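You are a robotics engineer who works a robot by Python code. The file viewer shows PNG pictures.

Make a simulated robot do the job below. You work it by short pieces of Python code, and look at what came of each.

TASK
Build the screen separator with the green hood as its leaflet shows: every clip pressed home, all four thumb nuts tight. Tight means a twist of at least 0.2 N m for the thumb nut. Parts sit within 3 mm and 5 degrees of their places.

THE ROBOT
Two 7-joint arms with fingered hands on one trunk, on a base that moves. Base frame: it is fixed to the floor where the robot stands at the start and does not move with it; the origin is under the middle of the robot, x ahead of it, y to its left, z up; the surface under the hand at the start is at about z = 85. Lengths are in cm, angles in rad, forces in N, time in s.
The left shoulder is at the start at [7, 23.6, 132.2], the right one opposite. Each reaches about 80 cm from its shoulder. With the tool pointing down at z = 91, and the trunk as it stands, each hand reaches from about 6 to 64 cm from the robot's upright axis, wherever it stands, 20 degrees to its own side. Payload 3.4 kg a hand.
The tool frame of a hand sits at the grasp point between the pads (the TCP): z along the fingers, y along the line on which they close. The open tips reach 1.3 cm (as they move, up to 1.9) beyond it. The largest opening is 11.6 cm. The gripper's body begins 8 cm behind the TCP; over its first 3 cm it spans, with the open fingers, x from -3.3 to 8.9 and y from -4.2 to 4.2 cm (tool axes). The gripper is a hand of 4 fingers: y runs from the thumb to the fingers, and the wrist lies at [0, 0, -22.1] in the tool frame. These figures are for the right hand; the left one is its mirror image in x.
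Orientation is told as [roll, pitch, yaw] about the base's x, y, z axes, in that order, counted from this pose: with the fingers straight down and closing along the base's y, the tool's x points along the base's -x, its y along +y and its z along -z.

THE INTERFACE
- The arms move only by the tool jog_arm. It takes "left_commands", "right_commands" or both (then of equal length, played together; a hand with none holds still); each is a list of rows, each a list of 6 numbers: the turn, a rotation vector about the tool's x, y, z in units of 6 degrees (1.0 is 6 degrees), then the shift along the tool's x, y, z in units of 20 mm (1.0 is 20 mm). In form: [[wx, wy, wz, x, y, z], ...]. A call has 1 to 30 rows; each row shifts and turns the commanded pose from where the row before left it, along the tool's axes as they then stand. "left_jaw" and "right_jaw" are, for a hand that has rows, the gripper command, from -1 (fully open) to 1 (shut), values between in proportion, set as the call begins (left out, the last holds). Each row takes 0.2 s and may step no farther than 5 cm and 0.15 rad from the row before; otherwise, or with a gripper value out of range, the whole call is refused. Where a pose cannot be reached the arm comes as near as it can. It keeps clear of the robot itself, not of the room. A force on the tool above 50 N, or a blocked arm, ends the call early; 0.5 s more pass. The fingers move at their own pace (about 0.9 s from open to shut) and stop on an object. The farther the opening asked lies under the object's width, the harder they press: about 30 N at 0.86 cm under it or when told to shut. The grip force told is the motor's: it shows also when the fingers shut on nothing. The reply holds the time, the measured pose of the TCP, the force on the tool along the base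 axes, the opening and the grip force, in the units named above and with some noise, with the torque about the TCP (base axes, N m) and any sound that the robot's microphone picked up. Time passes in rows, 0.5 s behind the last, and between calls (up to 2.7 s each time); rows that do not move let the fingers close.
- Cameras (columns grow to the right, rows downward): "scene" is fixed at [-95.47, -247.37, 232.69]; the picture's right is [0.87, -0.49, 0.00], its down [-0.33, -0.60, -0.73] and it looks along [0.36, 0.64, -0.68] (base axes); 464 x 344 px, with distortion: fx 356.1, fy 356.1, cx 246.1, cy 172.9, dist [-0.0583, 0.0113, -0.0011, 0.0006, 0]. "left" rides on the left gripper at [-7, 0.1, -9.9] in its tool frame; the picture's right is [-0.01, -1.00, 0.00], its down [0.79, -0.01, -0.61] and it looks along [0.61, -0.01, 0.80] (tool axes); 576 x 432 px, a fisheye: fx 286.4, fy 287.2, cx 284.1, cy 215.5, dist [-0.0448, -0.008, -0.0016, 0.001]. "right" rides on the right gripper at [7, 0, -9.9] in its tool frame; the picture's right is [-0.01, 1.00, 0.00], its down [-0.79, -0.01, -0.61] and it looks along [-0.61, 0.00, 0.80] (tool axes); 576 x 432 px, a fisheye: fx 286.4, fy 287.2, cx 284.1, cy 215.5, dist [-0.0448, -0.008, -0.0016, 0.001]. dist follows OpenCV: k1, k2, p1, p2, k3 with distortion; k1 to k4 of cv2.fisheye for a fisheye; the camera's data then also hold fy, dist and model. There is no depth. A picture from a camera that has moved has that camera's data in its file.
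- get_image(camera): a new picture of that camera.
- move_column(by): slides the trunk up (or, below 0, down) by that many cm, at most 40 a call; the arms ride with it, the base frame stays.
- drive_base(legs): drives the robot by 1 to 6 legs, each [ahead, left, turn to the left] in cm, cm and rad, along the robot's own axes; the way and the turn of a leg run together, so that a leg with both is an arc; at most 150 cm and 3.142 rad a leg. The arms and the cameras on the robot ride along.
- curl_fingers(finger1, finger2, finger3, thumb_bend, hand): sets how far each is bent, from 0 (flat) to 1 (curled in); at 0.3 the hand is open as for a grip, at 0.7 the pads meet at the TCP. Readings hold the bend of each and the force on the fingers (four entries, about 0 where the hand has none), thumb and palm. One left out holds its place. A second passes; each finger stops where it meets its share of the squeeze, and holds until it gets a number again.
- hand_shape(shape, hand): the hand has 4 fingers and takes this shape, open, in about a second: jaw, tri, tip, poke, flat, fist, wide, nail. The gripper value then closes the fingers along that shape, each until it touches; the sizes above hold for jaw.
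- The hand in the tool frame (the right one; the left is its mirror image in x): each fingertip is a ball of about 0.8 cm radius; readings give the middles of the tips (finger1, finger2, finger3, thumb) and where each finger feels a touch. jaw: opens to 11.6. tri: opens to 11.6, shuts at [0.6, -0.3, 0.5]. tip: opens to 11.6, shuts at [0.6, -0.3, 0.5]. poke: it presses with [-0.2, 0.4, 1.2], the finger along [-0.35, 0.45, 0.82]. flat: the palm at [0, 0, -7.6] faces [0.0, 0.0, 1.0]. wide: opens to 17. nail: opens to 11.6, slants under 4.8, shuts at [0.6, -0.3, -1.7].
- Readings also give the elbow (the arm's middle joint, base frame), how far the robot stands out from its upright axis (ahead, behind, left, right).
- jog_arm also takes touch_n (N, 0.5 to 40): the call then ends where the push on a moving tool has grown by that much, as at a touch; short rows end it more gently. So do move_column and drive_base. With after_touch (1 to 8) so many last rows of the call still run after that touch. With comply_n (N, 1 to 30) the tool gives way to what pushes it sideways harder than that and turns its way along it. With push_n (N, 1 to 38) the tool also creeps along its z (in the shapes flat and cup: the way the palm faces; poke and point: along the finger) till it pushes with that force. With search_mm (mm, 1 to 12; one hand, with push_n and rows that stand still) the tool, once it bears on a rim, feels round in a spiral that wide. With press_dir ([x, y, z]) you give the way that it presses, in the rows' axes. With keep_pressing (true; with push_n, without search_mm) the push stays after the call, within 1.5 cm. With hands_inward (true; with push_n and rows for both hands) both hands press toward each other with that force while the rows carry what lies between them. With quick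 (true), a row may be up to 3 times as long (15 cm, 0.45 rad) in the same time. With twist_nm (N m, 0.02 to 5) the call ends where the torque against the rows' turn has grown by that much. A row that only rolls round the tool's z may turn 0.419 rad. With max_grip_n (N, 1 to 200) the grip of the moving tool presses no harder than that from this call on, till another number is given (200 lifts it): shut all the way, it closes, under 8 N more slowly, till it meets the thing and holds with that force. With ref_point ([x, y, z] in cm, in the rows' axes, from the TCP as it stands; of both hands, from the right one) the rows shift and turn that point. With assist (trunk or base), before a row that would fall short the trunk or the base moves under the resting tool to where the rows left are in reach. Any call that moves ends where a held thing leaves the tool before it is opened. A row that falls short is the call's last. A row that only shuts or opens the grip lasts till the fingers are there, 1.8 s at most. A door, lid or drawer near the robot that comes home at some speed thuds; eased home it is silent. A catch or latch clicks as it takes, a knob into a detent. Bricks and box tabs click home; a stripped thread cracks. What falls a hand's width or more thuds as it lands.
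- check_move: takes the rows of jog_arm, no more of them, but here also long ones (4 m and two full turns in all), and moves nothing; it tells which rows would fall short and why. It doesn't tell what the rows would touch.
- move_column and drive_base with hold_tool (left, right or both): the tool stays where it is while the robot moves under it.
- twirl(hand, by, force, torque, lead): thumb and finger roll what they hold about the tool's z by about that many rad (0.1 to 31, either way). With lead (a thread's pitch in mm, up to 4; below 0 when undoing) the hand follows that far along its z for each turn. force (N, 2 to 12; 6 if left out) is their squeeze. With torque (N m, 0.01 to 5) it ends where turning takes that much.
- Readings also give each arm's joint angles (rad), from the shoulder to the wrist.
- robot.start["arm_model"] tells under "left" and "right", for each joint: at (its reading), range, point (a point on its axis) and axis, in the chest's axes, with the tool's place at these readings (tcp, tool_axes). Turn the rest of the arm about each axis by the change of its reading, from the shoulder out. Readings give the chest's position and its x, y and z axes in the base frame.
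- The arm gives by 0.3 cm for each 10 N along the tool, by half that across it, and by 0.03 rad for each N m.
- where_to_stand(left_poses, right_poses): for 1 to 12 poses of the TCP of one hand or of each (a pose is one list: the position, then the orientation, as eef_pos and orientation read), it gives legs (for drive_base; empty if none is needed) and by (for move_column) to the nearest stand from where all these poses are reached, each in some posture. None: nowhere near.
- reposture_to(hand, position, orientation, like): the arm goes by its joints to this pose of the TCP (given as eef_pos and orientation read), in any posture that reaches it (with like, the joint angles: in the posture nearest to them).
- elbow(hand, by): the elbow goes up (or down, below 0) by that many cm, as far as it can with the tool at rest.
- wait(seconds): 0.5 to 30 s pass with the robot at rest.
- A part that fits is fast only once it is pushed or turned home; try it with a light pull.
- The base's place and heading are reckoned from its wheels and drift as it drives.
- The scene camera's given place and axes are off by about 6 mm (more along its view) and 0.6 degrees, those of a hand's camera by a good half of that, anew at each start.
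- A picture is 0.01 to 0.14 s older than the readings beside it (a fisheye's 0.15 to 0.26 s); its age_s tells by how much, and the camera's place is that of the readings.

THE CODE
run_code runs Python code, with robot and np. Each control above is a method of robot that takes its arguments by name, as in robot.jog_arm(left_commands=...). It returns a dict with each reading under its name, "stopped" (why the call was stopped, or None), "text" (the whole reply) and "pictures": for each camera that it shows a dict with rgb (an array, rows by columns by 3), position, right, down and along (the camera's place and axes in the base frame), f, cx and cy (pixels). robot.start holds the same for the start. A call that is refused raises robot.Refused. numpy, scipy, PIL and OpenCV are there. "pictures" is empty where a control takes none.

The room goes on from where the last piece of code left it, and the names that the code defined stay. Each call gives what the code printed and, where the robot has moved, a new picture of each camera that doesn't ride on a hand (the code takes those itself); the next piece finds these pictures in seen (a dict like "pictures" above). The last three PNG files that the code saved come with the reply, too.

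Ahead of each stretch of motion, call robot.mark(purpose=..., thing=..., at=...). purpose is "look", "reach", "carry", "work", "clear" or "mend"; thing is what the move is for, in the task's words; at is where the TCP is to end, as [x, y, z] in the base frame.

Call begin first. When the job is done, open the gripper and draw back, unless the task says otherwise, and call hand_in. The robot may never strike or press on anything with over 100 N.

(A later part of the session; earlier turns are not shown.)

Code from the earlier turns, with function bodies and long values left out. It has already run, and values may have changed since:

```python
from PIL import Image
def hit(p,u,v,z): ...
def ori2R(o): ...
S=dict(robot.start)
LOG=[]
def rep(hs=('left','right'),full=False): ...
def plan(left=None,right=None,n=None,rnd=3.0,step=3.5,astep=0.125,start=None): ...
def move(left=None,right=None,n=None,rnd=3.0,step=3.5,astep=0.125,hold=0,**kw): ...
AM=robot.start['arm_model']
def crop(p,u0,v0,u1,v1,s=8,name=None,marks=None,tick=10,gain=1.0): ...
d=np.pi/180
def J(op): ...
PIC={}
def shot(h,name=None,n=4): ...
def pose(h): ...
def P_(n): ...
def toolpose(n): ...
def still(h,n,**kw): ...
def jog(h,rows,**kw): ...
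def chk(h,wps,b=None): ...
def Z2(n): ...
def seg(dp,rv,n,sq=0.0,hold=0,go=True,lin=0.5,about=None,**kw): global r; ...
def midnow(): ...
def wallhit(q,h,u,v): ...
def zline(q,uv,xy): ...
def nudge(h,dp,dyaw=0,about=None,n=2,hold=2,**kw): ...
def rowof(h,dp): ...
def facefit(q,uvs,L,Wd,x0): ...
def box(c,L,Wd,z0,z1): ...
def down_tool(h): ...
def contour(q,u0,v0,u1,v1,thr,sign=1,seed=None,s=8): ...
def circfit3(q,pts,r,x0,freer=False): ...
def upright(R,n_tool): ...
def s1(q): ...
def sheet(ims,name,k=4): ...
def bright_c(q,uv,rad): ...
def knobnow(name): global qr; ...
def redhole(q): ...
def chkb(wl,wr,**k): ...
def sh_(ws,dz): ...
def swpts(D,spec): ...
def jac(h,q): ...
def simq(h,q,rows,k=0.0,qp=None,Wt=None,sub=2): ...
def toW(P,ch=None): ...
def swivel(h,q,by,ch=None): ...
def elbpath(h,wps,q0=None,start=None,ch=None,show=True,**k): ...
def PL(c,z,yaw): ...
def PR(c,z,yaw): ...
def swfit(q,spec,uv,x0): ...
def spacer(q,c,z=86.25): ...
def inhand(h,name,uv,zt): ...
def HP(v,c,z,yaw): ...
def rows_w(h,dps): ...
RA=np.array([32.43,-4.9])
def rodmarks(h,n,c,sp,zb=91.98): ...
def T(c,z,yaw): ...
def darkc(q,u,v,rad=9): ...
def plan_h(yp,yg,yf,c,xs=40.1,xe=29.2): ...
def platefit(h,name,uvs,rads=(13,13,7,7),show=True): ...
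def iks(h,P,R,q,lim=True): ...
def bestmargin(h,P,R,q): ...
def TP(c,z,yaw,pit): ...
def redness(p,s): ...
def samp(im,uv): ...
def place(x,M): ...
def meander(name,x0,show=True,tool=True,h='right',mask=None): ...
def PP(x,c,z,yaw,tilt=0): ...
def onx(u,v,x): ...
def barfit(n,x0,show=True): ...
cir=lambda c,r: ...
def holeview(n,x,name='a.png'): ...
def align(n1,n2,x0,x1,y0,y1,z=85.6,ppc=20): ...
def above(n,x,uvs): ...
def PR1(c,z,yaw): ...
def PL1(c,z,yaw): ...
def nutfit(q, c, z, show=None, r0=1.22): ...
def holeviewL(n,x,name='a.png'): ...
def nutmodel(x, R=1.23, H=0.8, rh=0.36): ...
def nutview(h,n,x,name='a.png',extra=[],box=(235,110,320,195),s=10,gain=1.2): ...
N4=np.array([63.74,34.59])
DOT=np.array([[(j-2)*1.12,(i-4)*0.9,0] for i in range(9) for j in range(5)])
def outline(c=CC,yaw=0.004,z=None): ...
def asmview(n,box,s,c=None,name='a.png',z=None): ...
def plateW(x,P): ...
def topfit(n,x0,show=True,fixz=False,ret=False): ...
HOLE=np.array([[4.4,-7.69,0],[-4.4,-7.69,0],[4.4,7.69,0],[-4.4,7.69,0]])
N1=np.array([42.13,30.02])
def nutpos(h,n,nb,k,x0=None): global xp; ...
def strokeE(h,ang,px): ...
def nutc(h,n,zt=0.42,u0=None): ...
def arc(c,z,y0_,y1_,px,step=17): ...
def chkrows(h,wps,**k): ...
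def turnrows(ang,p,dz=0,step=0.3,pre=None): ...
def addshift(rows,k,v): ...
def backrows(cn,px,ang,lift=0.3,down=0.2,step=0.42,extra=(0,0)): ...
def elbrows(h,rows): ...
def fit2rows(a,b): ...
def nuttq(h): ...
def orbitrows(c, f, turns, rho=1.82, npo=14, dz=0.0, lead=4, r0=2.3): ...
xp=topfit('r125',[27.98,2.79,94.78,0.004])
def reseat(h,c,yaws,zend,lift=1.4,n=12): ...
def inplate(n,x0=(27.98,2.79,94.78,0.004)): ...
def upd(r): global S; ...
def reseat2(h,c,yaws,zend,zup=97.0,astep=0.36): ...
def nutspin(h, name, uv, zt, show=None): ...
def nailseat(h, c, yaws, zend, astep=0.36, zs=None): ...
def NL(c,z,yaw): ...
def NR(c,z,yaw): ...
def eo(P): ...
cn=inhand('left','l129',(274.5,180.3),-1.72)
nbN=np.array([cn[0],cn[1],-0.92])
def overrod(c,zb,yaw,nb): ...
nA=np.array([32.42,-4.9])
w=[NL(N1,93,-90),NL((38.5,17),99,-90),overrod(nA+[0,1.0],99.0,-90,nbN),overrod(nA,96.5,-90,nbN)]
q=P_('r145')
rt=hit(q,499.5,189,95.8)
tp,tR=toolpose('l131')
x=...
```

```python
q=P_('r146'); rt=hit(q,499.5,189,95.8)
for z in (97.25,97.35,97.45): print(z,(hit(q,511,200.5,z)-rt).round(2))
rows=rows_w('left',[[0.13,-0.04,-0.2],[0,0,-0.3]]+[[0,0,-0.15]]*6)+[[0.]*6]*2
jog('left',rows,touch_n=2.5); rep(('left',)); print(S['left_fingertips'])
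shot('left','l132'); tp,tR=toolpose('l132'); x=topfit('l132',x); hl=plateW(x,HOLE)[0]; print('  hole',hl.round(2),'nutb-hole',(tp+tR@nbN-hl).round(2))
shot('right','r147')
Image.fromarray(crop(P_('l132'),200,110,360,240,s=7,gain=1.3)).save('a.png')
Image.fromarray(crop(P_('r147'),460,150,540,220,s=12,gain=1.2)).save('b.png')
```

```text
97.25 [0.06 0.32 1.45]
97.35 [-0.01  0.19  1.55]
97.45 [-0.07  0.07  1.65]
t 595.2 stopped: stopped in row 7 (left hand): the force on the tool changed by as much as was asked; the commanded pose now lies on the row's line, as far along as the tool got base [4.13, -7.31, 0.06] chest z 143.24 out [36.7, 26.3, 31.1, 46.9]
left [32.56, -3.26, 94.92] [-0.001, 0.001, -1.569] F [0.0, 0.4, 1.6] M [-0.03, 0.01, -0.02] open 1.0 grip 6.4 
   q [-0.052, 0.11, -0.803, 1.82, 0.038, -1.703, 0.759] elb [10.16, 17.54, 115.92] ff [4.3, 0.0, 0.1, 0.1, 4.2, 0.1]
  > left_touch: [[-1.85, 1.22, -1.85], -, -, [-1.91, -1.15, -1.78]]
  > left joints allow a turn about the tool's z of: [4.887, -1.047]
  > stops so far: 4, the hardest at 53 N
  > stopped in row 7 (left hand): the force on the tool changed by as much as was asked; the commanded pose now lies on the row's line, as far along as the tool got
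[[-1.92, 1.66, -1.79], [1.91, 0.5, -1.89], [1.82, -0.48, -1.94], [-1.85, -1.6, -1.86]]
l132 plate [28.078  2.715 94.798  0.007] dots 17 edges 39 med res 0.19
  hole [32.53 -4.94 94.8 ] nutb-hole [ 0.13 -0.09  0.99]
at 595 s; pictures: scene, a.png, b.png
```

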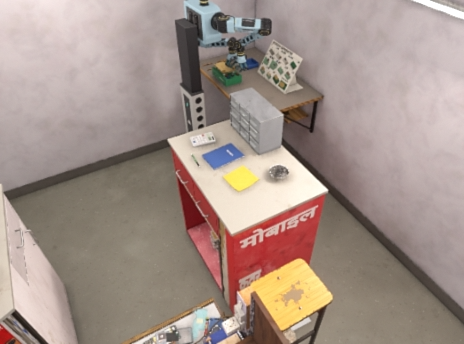

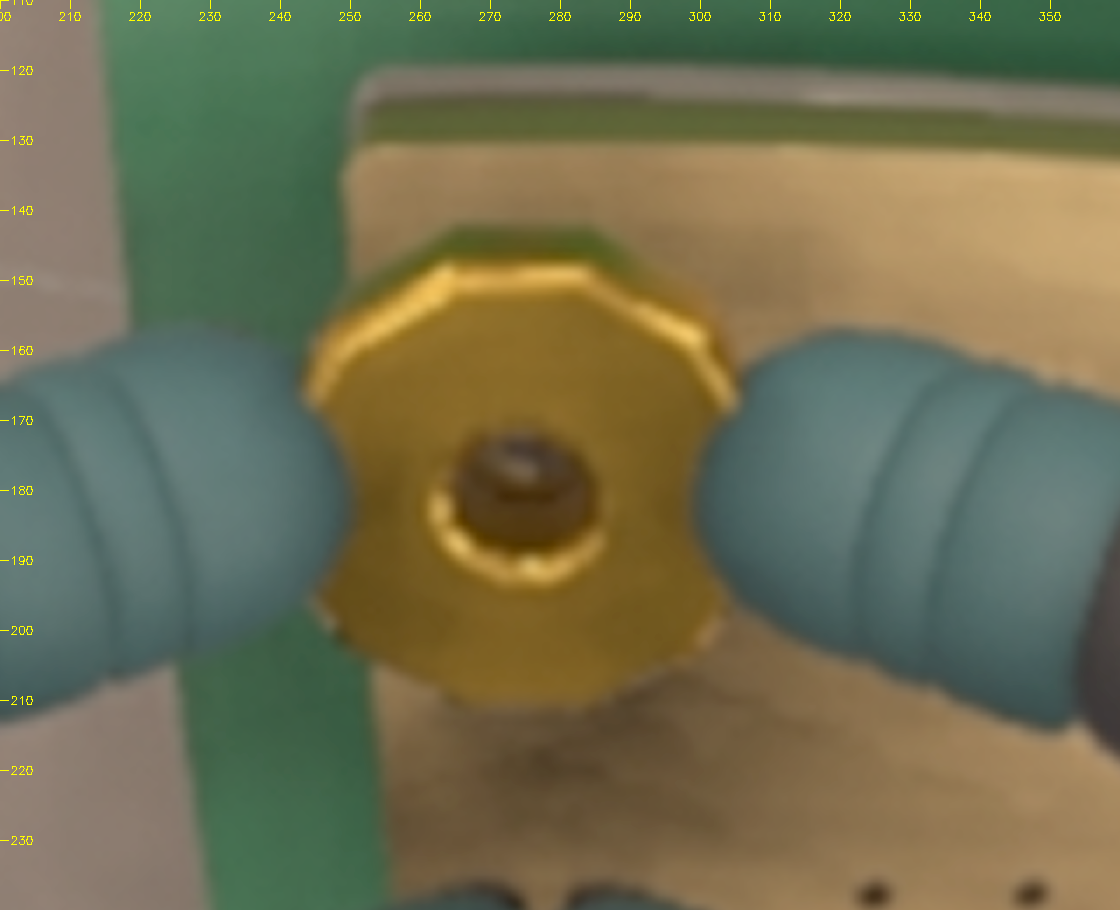

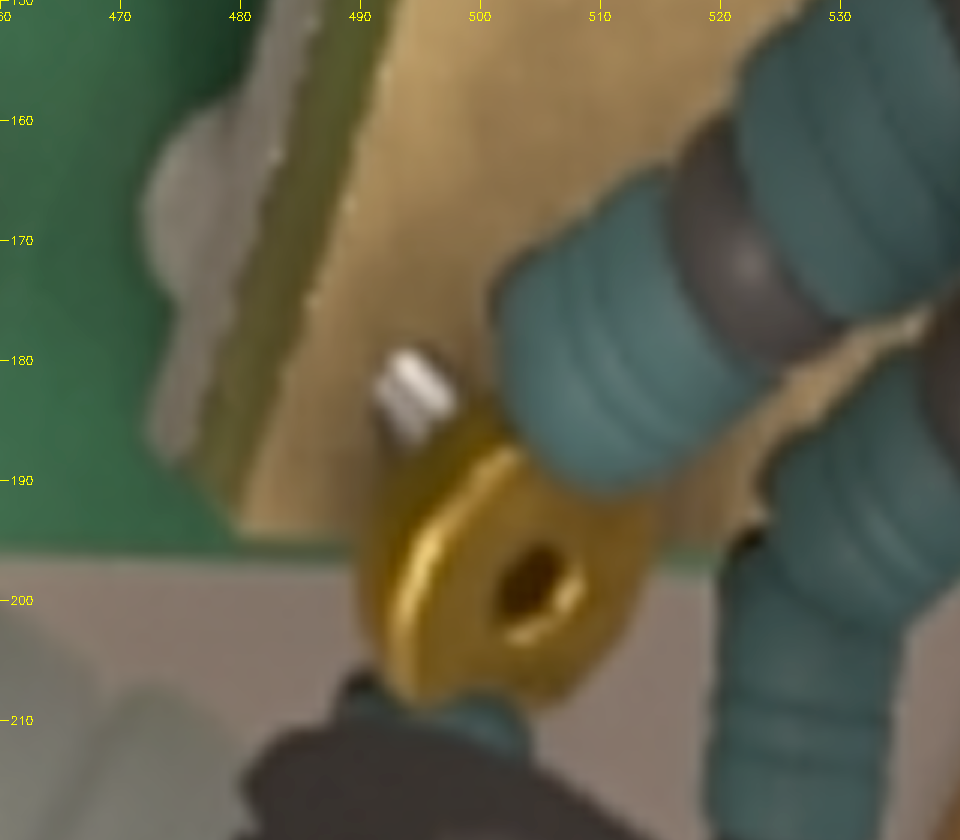

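```python
rows=rows_w('left',[[-0.12,0.08,0.03],[0,0,0],[0,0,-0.1]]+[[0,0,-0.13]]*4)+[[0.]*6]*3
jog('left',rows,touch_n=3); rep(('left',)); print(S['left_fingertips'])
shot('left','l133'); tp,tR=toolpose('l133'); x=topfit('l133',x); hl=plateW(x,HOLE)[0]; print('  hole',hl.round(2),'nutb-hole',(tp+tR@nbN-hl).round(2))
shot('right','r148')
Image.fromarray(crop(P_('l133'),200,110,360,240,s=7,gain=1.3)).save('a.png')
Image.fromarray(crop(P_('r148'),460,150,540,220,s=12,gain=1.2)).save('b.png')
```

```text
t 596.9 stopped: stopped in row 6 (left hand): the force on the tool changed by as much as was asked; the commanded pose now lies on the row's line, as far along as the tool got base [4.13, -7.31, 0.06] chest z 143.24 out [36.7, 26.3, 31.2, 46.9]
left [32.26, -3.24, 94.76] [-0.001, 0.001, -1.569] F [-0.8, 0.1, -0.5] M [0.04, -0.03, 0.0] open 0.84 grip 5.9 
   q [-0.058, 0.113, -0.805, 1.826, 0.037, -1.705, 0.759] elb [9.81, 17.54, 115.86] ff [2.5, 0.1, 0.1, 0.0, 3.1, 0.1]
  > left_touch: [[-1.61, 1.19, -1.13], -, -, [-1.75, -1.11, -1.21]]
  > left joints allow a turn about the tool's z of: [5.061, -1.047]
  > stops so far: 4, the hardest at 53 N
  > stopped in row 6 (left hand): the force on the tool changed by as much as was asked; the commanded pose now lies on the row's line, as far along as the tool got
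[[-1.88, 1.56, -1.88], [1.9, 0.44, -1.78], [1.89, -0.44, -1.88], [-1.86, -1.4, -1.94]]
l133 plate [27.961  2.598 94.749  0.006] dots 18 edges 37 med res 0.21
  hole [32.41 -5.07 94.75] nutb-hole [-0.04  0.01  0.96]
at 597 s; pictures: scene, a.png, b.png
```

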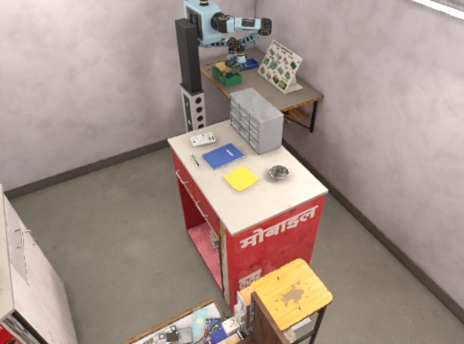

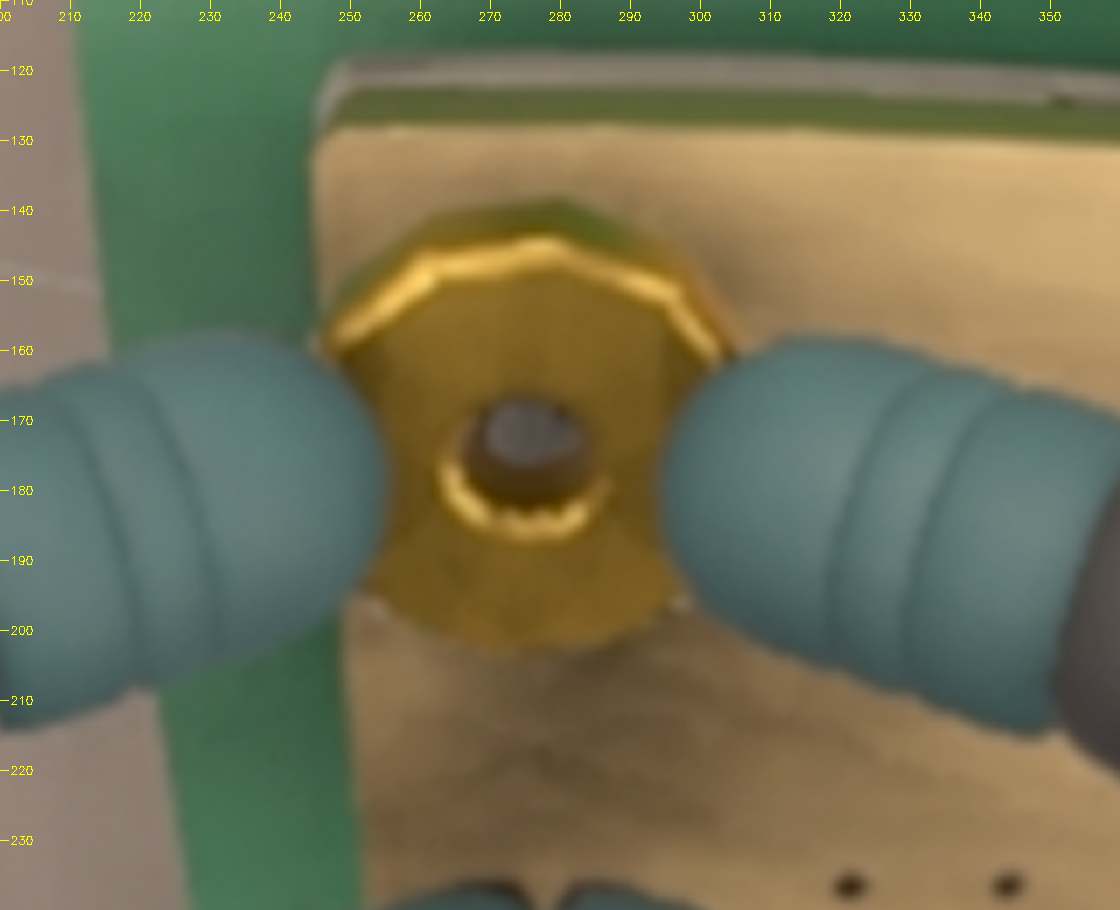

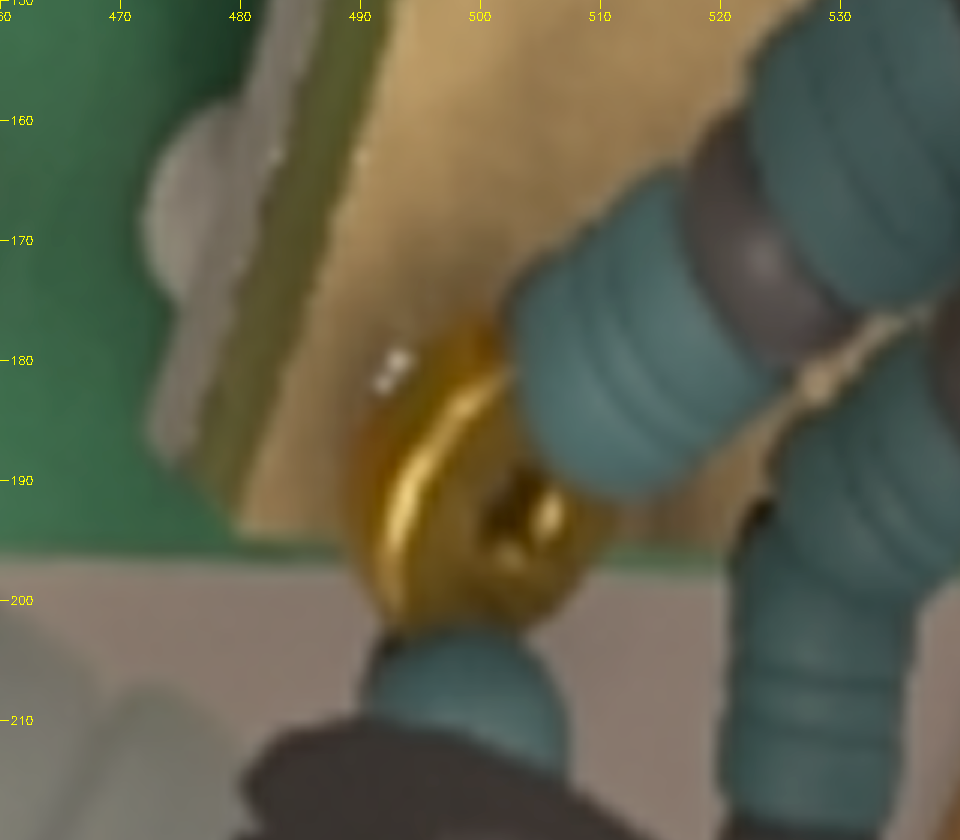

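```python
cn=inhand('left','l133',(275,175),-1.3); print(cn)
ll=[[0,0,0,0,0,0.03],[0.]*6]+turnrows(4.2,[cn[0],cn[1]],dz=0.14,step=0.28)+[[0.]*6]*2
e=elbrows('left',ll); t=robot.check_move(left_commands=[[float(v) for v in r] for r in ll])['text']; print(t[:80])
if e<36.3 and t.startswith('every'):
    robot.mark(purpose="work",thing="thumb nut on rod A",at=[30.8,-5.9,94.6])
    jog('left',ll,left_jaw=1,max_grip_n=10,quick=True,twist_nm=0.2); rep(('left',)); print(S['left_fingertips'],nuttq('left'))
    shot('left','l134'); x=topfit('l134',x); print(x[2]-toolpose('l134')[0][2]); shot('right','r149')
    Image.fromarray(crop(P_('l134'),200,110,360,240,s=7,gain=1.3)).save('a.png')
    Image.fromarray(crop(P_('r149'),460,150,540,220,s=12,gain=1.2)).save('b.png')
```

```text
[-1.75902796  0.06195478 -1.3       ]
  elbow max y 23.5 end [ 28.9  23.5 124.9] [ 0.84  0.32 -1.77  1.8   0.78 -1.37 -2.62]
every row is in reach
left fingertips at the last pose, as now bent (base frame)
t 601.0 stopped: None base [4.13, -7.31, 0.06] chest z 143.25 out [36.7, 26.3, 35.1, 46.9]
left [31.07, -5.76, 94.74] [0.0, -0.005, 0.517] F [-2.0, 0.0, 4.7] M [0.05, -0.08, 0.1] open 0.73 grip 10.1 
   q [0.848, 0.314, -1.775, 1.796, 0.78, -1.368, -2.613] elb [28.7, 23.76, 125.25] ff [9.6, 0.0, 0.0, 0.0, 8.3, 0.0]
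  > left_touch: [[-1.8, 1.19, -1.02], -, -, [-1.69, -1.08, -1.12]]
  > left joints allow a turn about the tool's z of: [0.873, -5.061]
  > stops so far: 4, the hardest at 53 N
[[-1.95, 1.45, -1.8], [1.9, 0.44, -1.78], [1.88, -0.38, -1.77], [-1.86, -1.4, -1.94]] 0.082
l134 plate [28.221  2.891 94.595 -0.019] dots 33 edges 42 med res 0.08
-0.0867192028421897
at 601 s; pictures: scene, a.png, b.png
```

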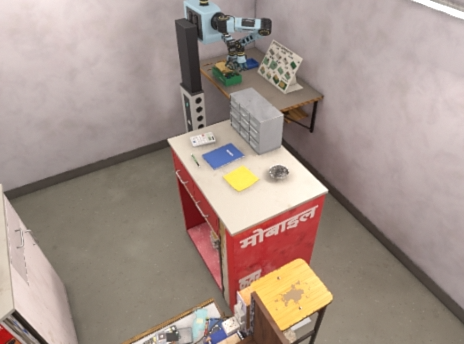

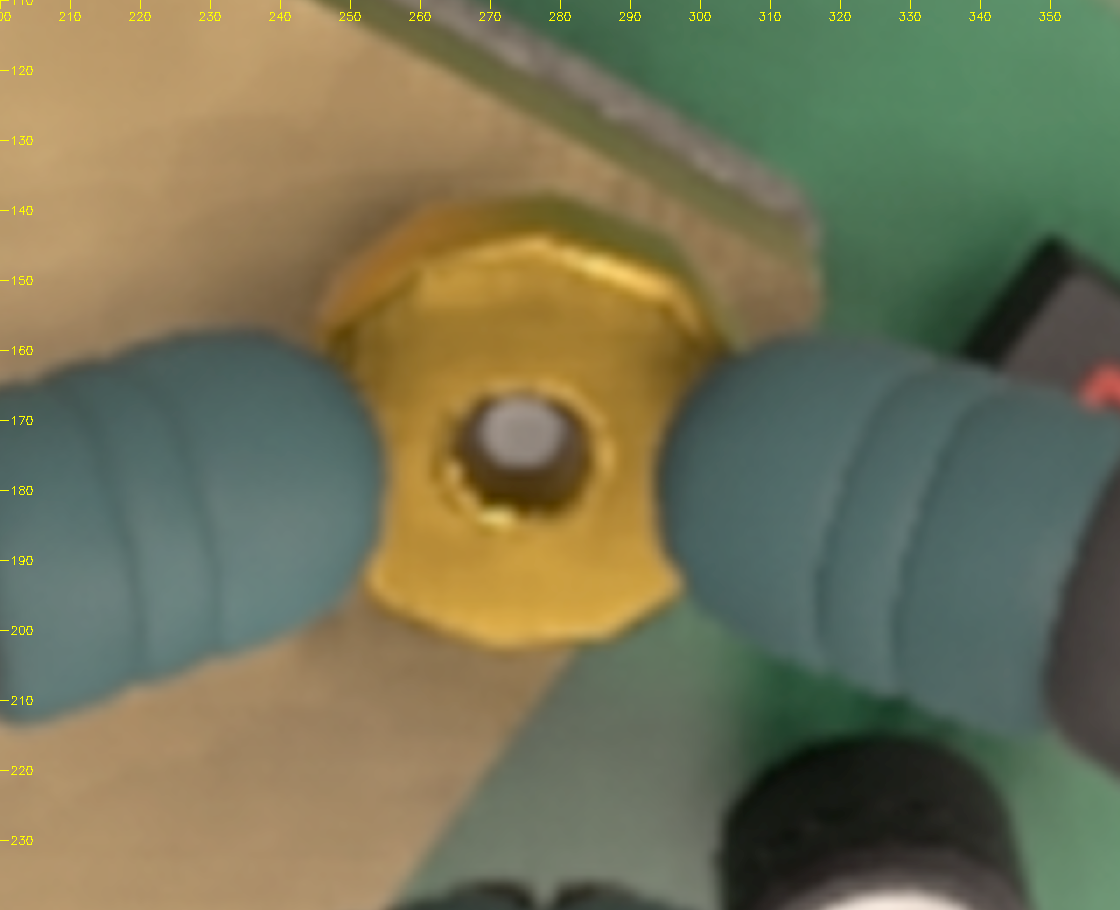

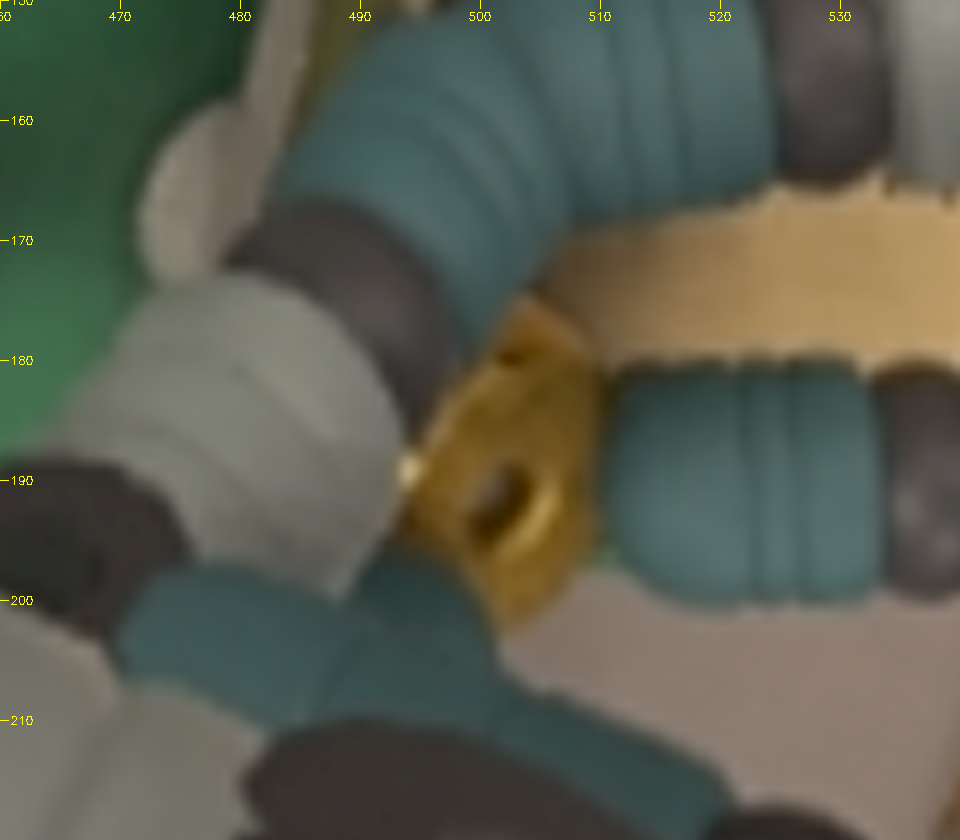

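```python
prev=None
for L in LOG:
    b=L.get('robot x, y, heading'); 
    if b is None: continue
    k=(round(b[0]/2),round(b[1]/2),round(b[2]*20),round(L['chest position'][2]/5))
    if k!=prev: print(L['time'],b,L['chest position'][2],L['stands out'],L['stopped'],'L',L['left_eef_pos'],'R',L['right_eef_pos']); prev=k
print(np.array(AM['left']['range']).round(2))
for yw in (-180,-150,-90,-30,0):
    w=[NL(RA,101,-300),NL((40,10),101,-240),NL((50,22),97,(yw-240)/2),NL(N4,90,yw),NL(N4,84.2,yw)]
    c=plan(left=w,step=4.5,astep=0.3); print(yw,robot.check_move(**c)['text'][:700].replace('\n',' | '))
```

```text
4.7 [3.58, -6.85, -0.004] 132.29 [60.9, 26.3, 44.5, 49.2] stopped in leg 1: the robot was blocked (the scanner: something stands in the base's way); the commanded pose is now the measured one L [54.86, 17.53, 105.77] R [40.32, -25.59, 113.6]
9.5 [4.21, -7.09, -0.165] 132.03 [60.8, 26.3, 50.1, 43.9] None L [65.03, 13.94, 103.94] R [50.63, -25.04, 106.4]
12.4 [4.6, -6.6, -0.433] 132.02 [53.0, 26.3, 56.4, 43.9] None L [64.86, 14.19, 104.1] R [45.03, -37.52, 106.41]
14.2 [4.6, -6.6, -0.431] 125.42 [53.0, 26.3, 56.9, 43.8] None L [64.88, 14.19, 104.15] R [45.06, -37.37, 99.55]
25.6 [4.6, -6.6, -0.431] 118.78 [54.5, 26.3, 61.8, 51.0] None L [72.16, 24.16, 91.49] R [35.99, -44.12, 99.54]
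30.9 [4.6, -6.6, -0.431] 133.46 [54.9, 26.3, 60.7, 51.0] None L [72.04, 23.21, 101.73] R [36.1, -43.95, 114.33]
86.6 [4.6, -6.6, -0.431] 139.32 [49.3, 26.3, 50.1, 51.0] None L [45.71, -4.87, 93.94] R [35.9, -43.93, 120.32]
127.9 [4.19, -7.49, -0.409] 139.67 [50.1, 26.3, 55.0, 51.0] stopped in leg 1: the robot was blocked (the scanner: something stands in the base's way); the commanded pose is now the measured one L [63.46, 15.82, 101.04] R [36.1, -43.34, 120.36]
134.6 [3.97, -7.35, -0.015] 139.7 [63.6, 26.3, 40.6, 56.5] None L [63.33, 15.99, 101.21] R [41.13, -49.0, 98.45]
152.6 [4.12, -7.33, -0.44] 139.59 [62.4, 26.3, 29.3, 44.4] None L [40.42, -32.11, 96.97] R [42.34, -54.88, 97.02]
153.9 [4.12, -7.33, -0.44] 133.1 [62.4, 26.3, 29.3, 44.3] None L [40.4, -31.97, 90.2] R [42.39, -54.94, 90.28]
160.0 [4.12, -7.33, -0.44] 143.31 [61.4, 26.3, 29.6, 45.0] None L [40.08, -33.97, 100.34] R [41.54, -53.87, 100.39]
171.4 [4.12, -7.33, -0.44] 137.14 [60.2, 26.3, 30.3, 43.9] None L [34.33, -26.02, 95.88] R [42.55, -47.71, 95.85]
173.6 [4.12, -7.33, -0.44] 131.21 [60.2, 26.3, 30.3, 44.0] None L [34.49, -26.09, 89.84] R [42.46, -47.81, 89.74]
179.6 [4.12, -7.33, -0.44] 134.0 [58.5, 26.3, 29.9, 44.8] None L [35.03, -27.83, 92.23] R [41.43, -46.71, 92.02]
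186.9 [4.12, -7.33, -0.44] 143.02 [54.0, 26.3, 34.4, 40.1] None L [28.13, -18.24, 101.4] R [40.48, -33.77, 101.42]
195.2 [4.13, -7.31, 0.06] 143.18 [46.3, 26.3, 40.5, 30.2] None L [19.8, -0.03, 101.66] R [39.66, -0.06, 101.5]
210.7 [4.13, -7.31, 0.06] 138.25 [46.2, 26.3, 37.4, 30.1] None L [15.89, -3.86, 92.49] R [43.16, 7.77, 89.87]
211.7 [4.13, -7.31, 0.06] 135.64 [46.2, 26.3, 37.3, 30.1] None L [15.89, -3.9, 92.51] R [43.17, 7.77, 87.09]
261.1 [4.13, -7.31, 0.06] 142.88 [28.0, 26.3, 37.1, 48.1] None L [15.8, -3.96, 99.61] R [24.76, -19.14, 94.0]
[[-1.15  2.97]
 [-0.4   2.57]
 [-2.57  2.57]
 [ 0.03  2.51]
 [-2.86  2.86]
 [-2.01  2.01]
 [-3.    3.  ]]
-180 left hand would fall short: row 13, 14, 15, 16, 17 (row 13: the arm is stretched; short by 1.6 cm and 0.035 rad; no clear posture reaches the last pose from here; it does with the base 10.0 cm ahead and 0.0 to the left and the trunk moved by -30.0; with assist the robot looks for a place from which the rows are in reach) | left fingertips at the last pose, as now bent (base frame): [[63.8, 32.9, 85.7], [67.6, 34.0, 85.7], [67.6, 34.8, 85.7], [63.8, 35.8, 85.8]]
-150 left hand would fall short: row 13, 14, 15, 16, 17 (row 13: the arm is stretched; short by 1.6 cm and 0.052 rad; no clear posture reaches the last pose from here; it does with the base 10.0 cm ahead and 0.0 to the left and the trunk moved by -30.0; with assist the robot looks for a place from which the rows are in reach) | left fingertips at the last pose, as now bent (base frame): [[64.5, 33.1, 85.7], [67.3, 36.0, 85.7], [66.9, 36.7, 85.7], [63.1, 35.6, 85.8]]
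-90 left hand would fall short: row 14, 15, 16, 17 (row 14: the arm is stretched; short by 4.5 cm and 0.314 rad; the last pose is in reach with the trunk moved by -30.0 cm; with assist the robot looks for a place from which the rows are in reach) | left fingertips at the last pose, as now bent (base frame): [[65.3, 34.4, 85.7], [64.2, 38.2, 85.7], [63.4, 38.2, 85.7], [62.4, 34.4, 85.8]]
-30 left hand would fall short: row 17, 18, 19, 20, 21 (row 17: the arm is stretched; short by 1.6 cm and 0.14 rad; the last pose is in reach with the trunk moved by -25.0 cm; with assist the robot looks for a place from which the rows are in reach) | left fingertips at the last pose, as now bent (base frame): [[64.5, 35.7, 85.7], [60.7, 36.6, 85.7], [60.3, 36.0, 85.7], [63.1, 33.2, 85.8]]
0 left hand would fall short: row 19, 20, 21, 22, 23 (row 19: the arm is stretched; short by 2.0 cm and 0.227 rad; the last pose is in reach with the trunk moved by -20.0 cm; with assist the robot looks for a place from which the rows are in reach) | left fingertips at the last pose, as now bent (base frame): [[63.8, 35.9, 85.7], [60.0, 34.8, 85.7], [60.0, 34.0, 85.7], [63.8, 33.0, 85.8]]
at 601 s; pictures: scene
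```

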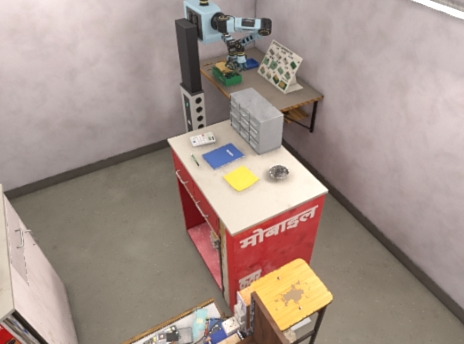

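```python
p,R=pose('left'); DZ=22
for yw in (0,-15):
    wl=[(p+[0,0,4.5],R),NL((36,4),102,-270),NL((43,14),104,-180),NL((52,24),106,-90),NL(N4,86.9+DZ,yw)]
    q1,E=elbpath('left',wl+[NL(N4,84.0+DZ,yw)])
    c=plan(left=wl+[NL(N4,84.0+DZ,yw)],step=4.5,astep=0.3); print(yw,len(c['left_commands']),robot.check_move(**c)['text'][:400])
wr=[NR((32.5,-12),100.5,0),NR(nA,98.0,0)]
q2,E=elbpath('right',wr)
# the right arm while the trunk sinks (same as the tool rising)
q3,E=elbpath('right',[NR(nA,98+DZ,0)],q0=q2,start=NR(nA,98,0))
print(chk('right',wr+[NR(nA,98+DZ,0)]))
# stroke range of the right at A
rows=turnrows(6.1,[1.9,0],step=0.3); q4,E=elbpath('right',[NR(nA,94.4,0)],q0=q2,start=NR(nA,98,0))
Q=simq('right',q4,rows); print(Q[::4].round(2)); print(np.array(AM['right']['range']).round(2))
```

```text
elbow max y 35.7 end [ 32.2  28.  132.6] q [ 1.04  0.44 -0.59  0.55  0.72 -1.5   1.41] margin 0.35 j6
0 23 every row is in reach
left fingertips at the last pose, as now bent (base frame): [[63.9, 36.0, 107.6], [60.1, 34.9, 107.6], [60.1, 34.1, 107.6], [63.9, 33.1, 107.7]]
  elbow max y 35.7 end [ 32.4  27.9 133.1] q [ 1.07  0.44 -0.63  0.51  0.75 -1.48  1.14] margin 0.36 j6
-15 22 every row is in reach
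left fingertips at the last pose, as now bent (base frame): [[64.3, 35.9, 107.5], [60.3, 35.8, 107.5], [60.1, 35.1, 107.5], [63.5, 33.1, 107.6]]
  elbow max y -29.7 end [ 39.1 -29.7 137.1] q [ 1.41  0.11 -2.18  1.78 -1.91  1.01 -2.83] margin 0.09 j3
  elbow max y -29.7 end [ 39.  -34.2 149.2] q [ 1.81  0.29 -1.79  2.1  -1.45  1.32 -2.88] margin 0.12 j7
 row 4, 5, 6, 7, 8, 9, 10, 11, 12, 13 (row 4: the arm would meet the other arm; short by 1.6 cm and 0.0 rad; the last pose is in reach with the trunk 
  elbow max y -28.8 end [ 38.5 -28.8 134.9] q [ 1.32  0.07 -2.23  1.67 -1.95  0.95 -2.85] margin 0.15 j7
[[ 1.32  0.07 -2.23  1.67 -1.95  0.95 -2.85]
 [ 1.21  0.2  -2.12  1.74 -2.09  1.07 -1.86]
 [ 1.01  0.28 -1.94  1.78 -2.25  1.24 -0.75]
 [ 0.78  0.26 -1.72  1.74 -2.4   1.4   0.29]
 [ 0.56  0.21 -1.46  1.66 -2.56  1.52  1.26]
 [ 0.34  0.17 -1.18  1.64 -2.76  1.61  2.18]]
[[-1.15  2.97]
 [-0.4   2.57]
 [-2.57  2.57]
 [ 0.03  2.51]
 [-2.86  2.86]
 [-2.01  2.01]
 [-3.    3.  ]]
at 601 s; pictures: scene
```

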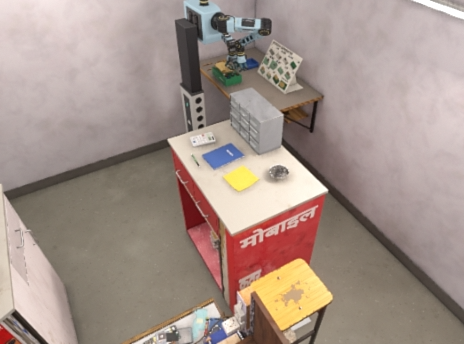

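```python
p,R=pose('left'); yw=-10
wl=[(p+[0,0,4.5],R),NL((37,1),102,-275),NL((46,9),104.5,-185),NL((55,21),107,-95),NL(N4,86.9+DZ,yw)]
q1,E=elbpath('left',wl)
ll=plan(left=wl,step=3.2,astep=0.24,rnd=3)['left_commands']; rr=plan(right=wr,step=2.5)['right_commands']; print(len(ll),len(rr))
ll=[[0.]*6]*1+ll; rr=[[0.]*6]*(len(ll)-len(rr)-2)+rr
la,ra=fit2rows(ll,rr); print(len(la)); t=robot.check_move(left_commands=la[:30],right_commands=ra[:30])['text']; print(t[:200])
if len(la)<=30 and t.startswith('every') and E[:,1].max()<36.3:
    robot.mark(purpose="reach",thing="fourth thumb nut, and the thumb nut on rod A",at=[61.9,34.9,108.9])
    jog('left',[[0.]*6],left_jaw=J(3.6))
    upd(robot.jog_arm(left_commands=la,right_commands=ra,right_jaw=J(3.4),quick=True)); rep()
    shot('left','l135'); shot('right','r150')
    Image.fromarray(PIC['l135'][2]['rgb']).resize((1152,864),Image.LANCZOS).save('a.png')
    Image.fromarray(PIC['r150'][2]['rgb']).resize((1152,864),Image.LANCZOS).save('b.png')
```

```text
elbow max y 31.8 end [ 31.8  28.5 132.6] q [ 1.03  0.45 -0.48  0.65  0.64 -1.6   1.24] margin 0.30 j6
27 9
28
every row is in reach
left fingertips at the last pose, as now bent (base frame): [[64.1, 36.0, 110.4], [60.2, 35.5, 110.4], [60.1, 34.8, 110.4], [63.6, 33.1, 110.5]]
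right fingertips at the last pose
t 610.3 stopped: None base [4.13, -7.31, 0.06] chest z 143.36 out [69.9, 26.3, 46.7, 30.6]
left [61.98, 34.65, 108.47] [-0.009, 0.005, -0.18] F [-0.8, -0.9, -0.1] M [0.03, 0.04, 0.0] open 3.55 grip 0.0 
   q [1.023, 0.44, -0.459, 0.649, 0.621, -1.602, 1.236] elb [31.96, 28.45, 132.27] ff [0.0, 0.1, 0.0, 0.0, 0.1, 0.0]
right [34.45, -4.74, 98.0] [0.002, 0.004, 0.003] F [0.6, 0.6, -0.2] M [-0.02, -0.03, -0.03] open 3.37 grip 0.1 
   q [1.405, 0.11, -2.183, 1.778, -1.911, 1.004, -2.833] elb [39.22, -29.48, 137.09] ff [0.0, 0.0, 0.1, 0.0, 0.1, 0.1]
  > left joints allow a turn about the tool's z of: [4.363, -1.92]
  > right joints allow a turn about the tool's z of: [6.283, -0.175]
  > stops so far: 4, the hardest at 53 N
at 610 s; pictures: scene, a.png, b.png
```

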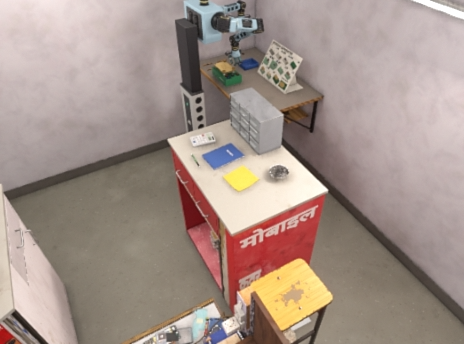

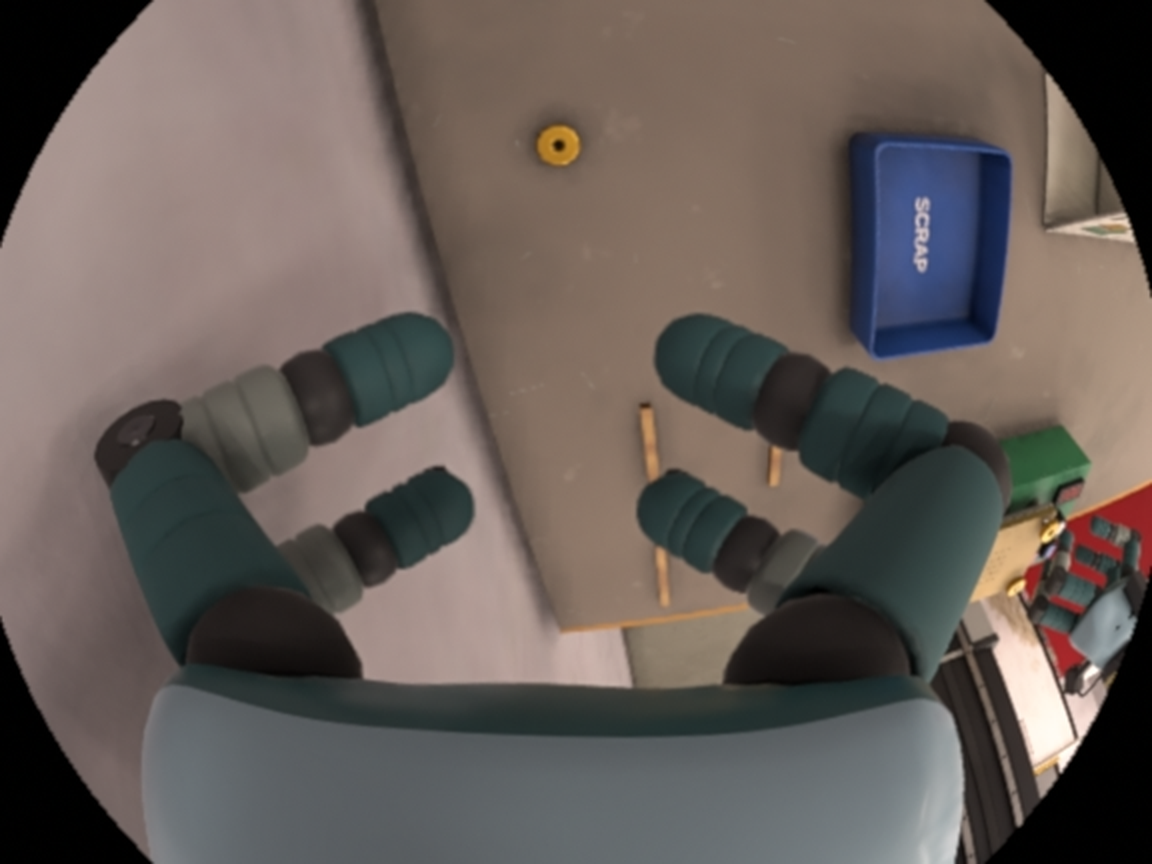

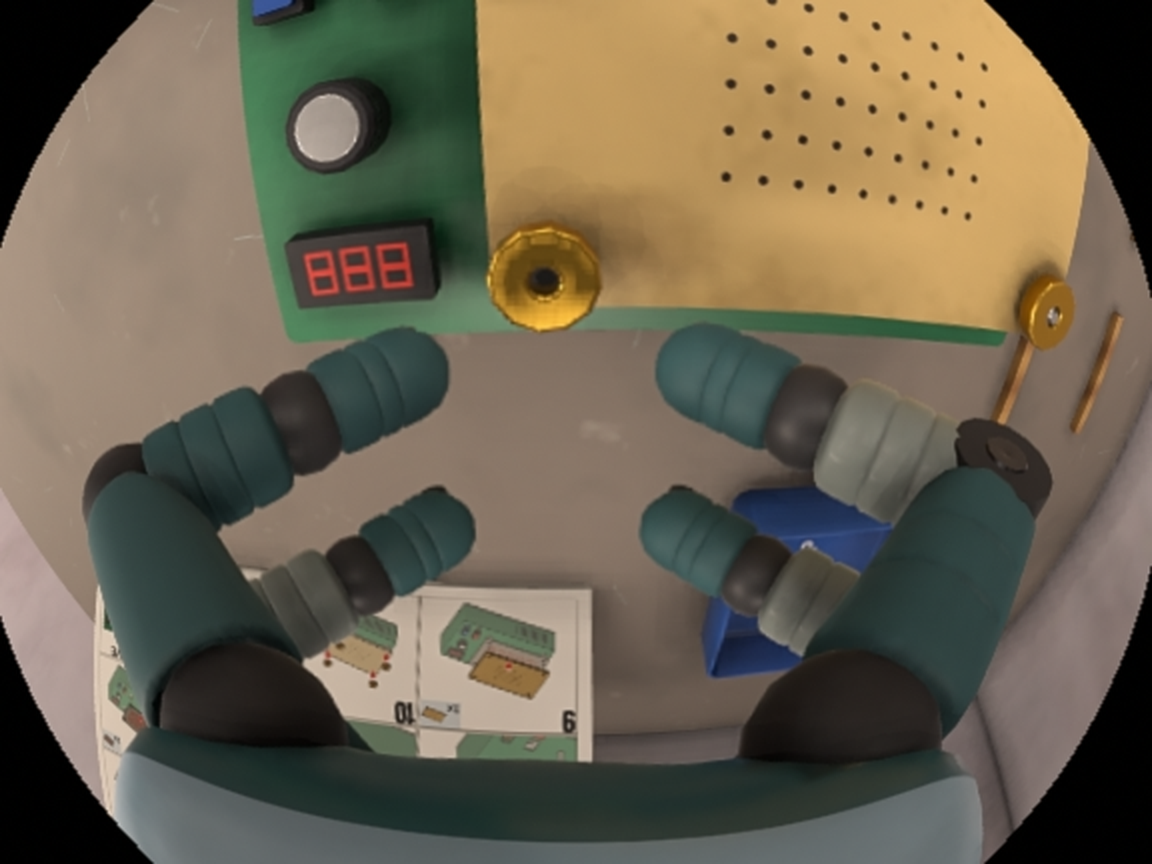

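```python
print(hit(P_('l135'),279.3,72.7,85.85))
robot.mark(purpose="reach",thing="fourth thumb nut",at=[61.9,34.7,87.0])
upd(robot.move_column(by=-21.4,hold_tool='right')); rep()
shot('left','l136'); shot('right','r151')
Image.fromarray(PIC['l136'][2]['rgb']).resize((1152,864),Image.LANCZOS).save('a.png')
```

```text
[63.64015341 34.55025534 85.85      ]
t 614.1 stopped: None base [4.13, -7.31, 0.06] chest z 122.16 out [69.8, 26.3, 46.7, 34.9]
left [61.92, 34.69, 87.15] [-0.009, 0.005, -0.18] F [0.2, 0.8, 0.4] M [-0.01, -0.04, 0.0] open 3.55 grip 0.1 
   q [1.028, 0.447, -0.496, 0.641, 0.654, -1.588, 1.243] elb [31.98, 28.45, 111.44] ff [0.0, 0.1, 0.0, 0.0, 0.1, 0.1]
right [34.41, -4.76, 98.03] [0.001, 0.002, 0.003] F [-1.1, 0.0, 0.5] M [-0.01, -0.02, 0.02] open 3.38 grip 0.0 
   q [1.803, 0.283, -1.813, 2.105, -1.466, 1.306, -2.875] elb [39.13, -34.03, 127.8] ff [0.0, 0.0, 0.0, 0.0, 0.0, 0.1]
  > stops so far: 4, the hardest at 53 N
at 614 s; pictures: scene, a.png
```

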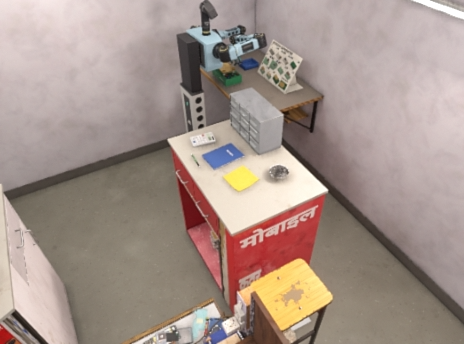

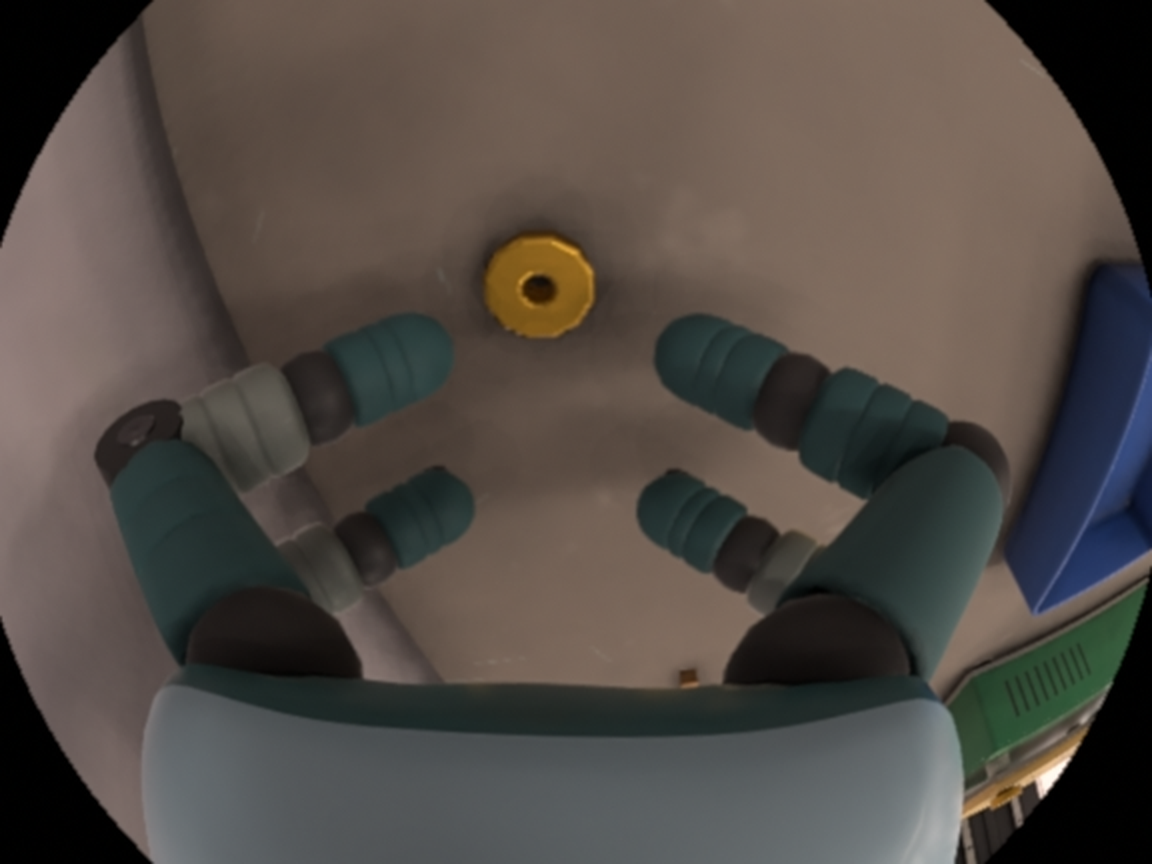

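```python
cn=inhand('left','l136',(269.7,144.3),1.35); p,R=pose('left'); c=(p+R@cn)[:2]; print(cn,c)
g=NL(c,84.45,-10); g=(g[0]+g[1]@np.array([-0.03,-0.07,0]),g[1])
rows=plan(left=[(g[0]+[0,0,1.3],g[1]),g],rnd=0.3,step=0.8)['left_commands']; t=robot.check_move(left_commands=rows+[[0,0,0,0,0,0.25]])['text']; print(t[:100])
if t.startswith('every'):
    robot.mark(purpose="reach",thing="fourth thumb nut",at=[float(v) for v in g[0]])
    jog('left',rows,touch_n=6); rep(('left',))
    still('left',3,push_n=3); rep(('left',)); print(S['left_mean force'])
    shot('left','l137'); Image.fromarray(crop(P_('l137'),170,110,400,280,s=5,gain=1.3)).save('a.png'); print(toolpose('l137')[0])
```

```text
[-1.80803102  0.37383565  1.35      ] [63.76335193 34.68391757]
every row is in reach
left fingertips at the last pose, as now bent (base frame): [[64.2, 37.2, 85.7
t 615.8 stopped: None base [4.13, -7.31, 0.06] chest z 122.16 out [69.8, 26.3, 47.0, 34.9]
left [61.72, 35.15, 84.38] [-0.001, 0.002, -0.172] F [-0.5, -0.2, 0.3] M [0.04, 0.02, -0.03] open 3.55 grip 0.0 
   q [1.031, 0.417, -0.501, 0.538, 0.637, -1.501, 1.216] elb [32.02, 27.66, 111.35] ff [0.1, 0.1, 0.0, 0.1, 0.0, 0.1]
  > left joints allow a turn about the tool's z of: [4.189, -1.92]
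  > stops so far: 4, the hardest at 53 N
t 617.0 stopped: None base [4.13, -7.31, 0.06] chest z 122.16 out [69.8, 26.3, 46.9, 34.9]
left [61.96, 34.94, 84.17] [-0.001, 0.002, -0.172] F [0.2, -0.6, 1.7] M [0.02, -0.05, -0.03] open 3.53 grip 0.1 
   q [1.038, 0.41, -0.503, 0.511, 0.635, -1.487, 1.211] elb [32.71, 27.5, 111.22] ff [0.7, 0.4, 0.0, 0.0, 0.9, 0.0]
  > left_touch: [[-1.98, 2.44, -0.75], [1.84, 2.46, -0.7], -, [-2.11, -2.43, -0.82]]
  > left joints allow a turn about the tool's z of: [4.189, -1.92]
  > stops so far: 4, the hardest at 53 N
[0.14, 0.15, 0.37]
[61.92400136 34.92118208 84.14211759]
at 617 s; pictures: scene, a.png
```

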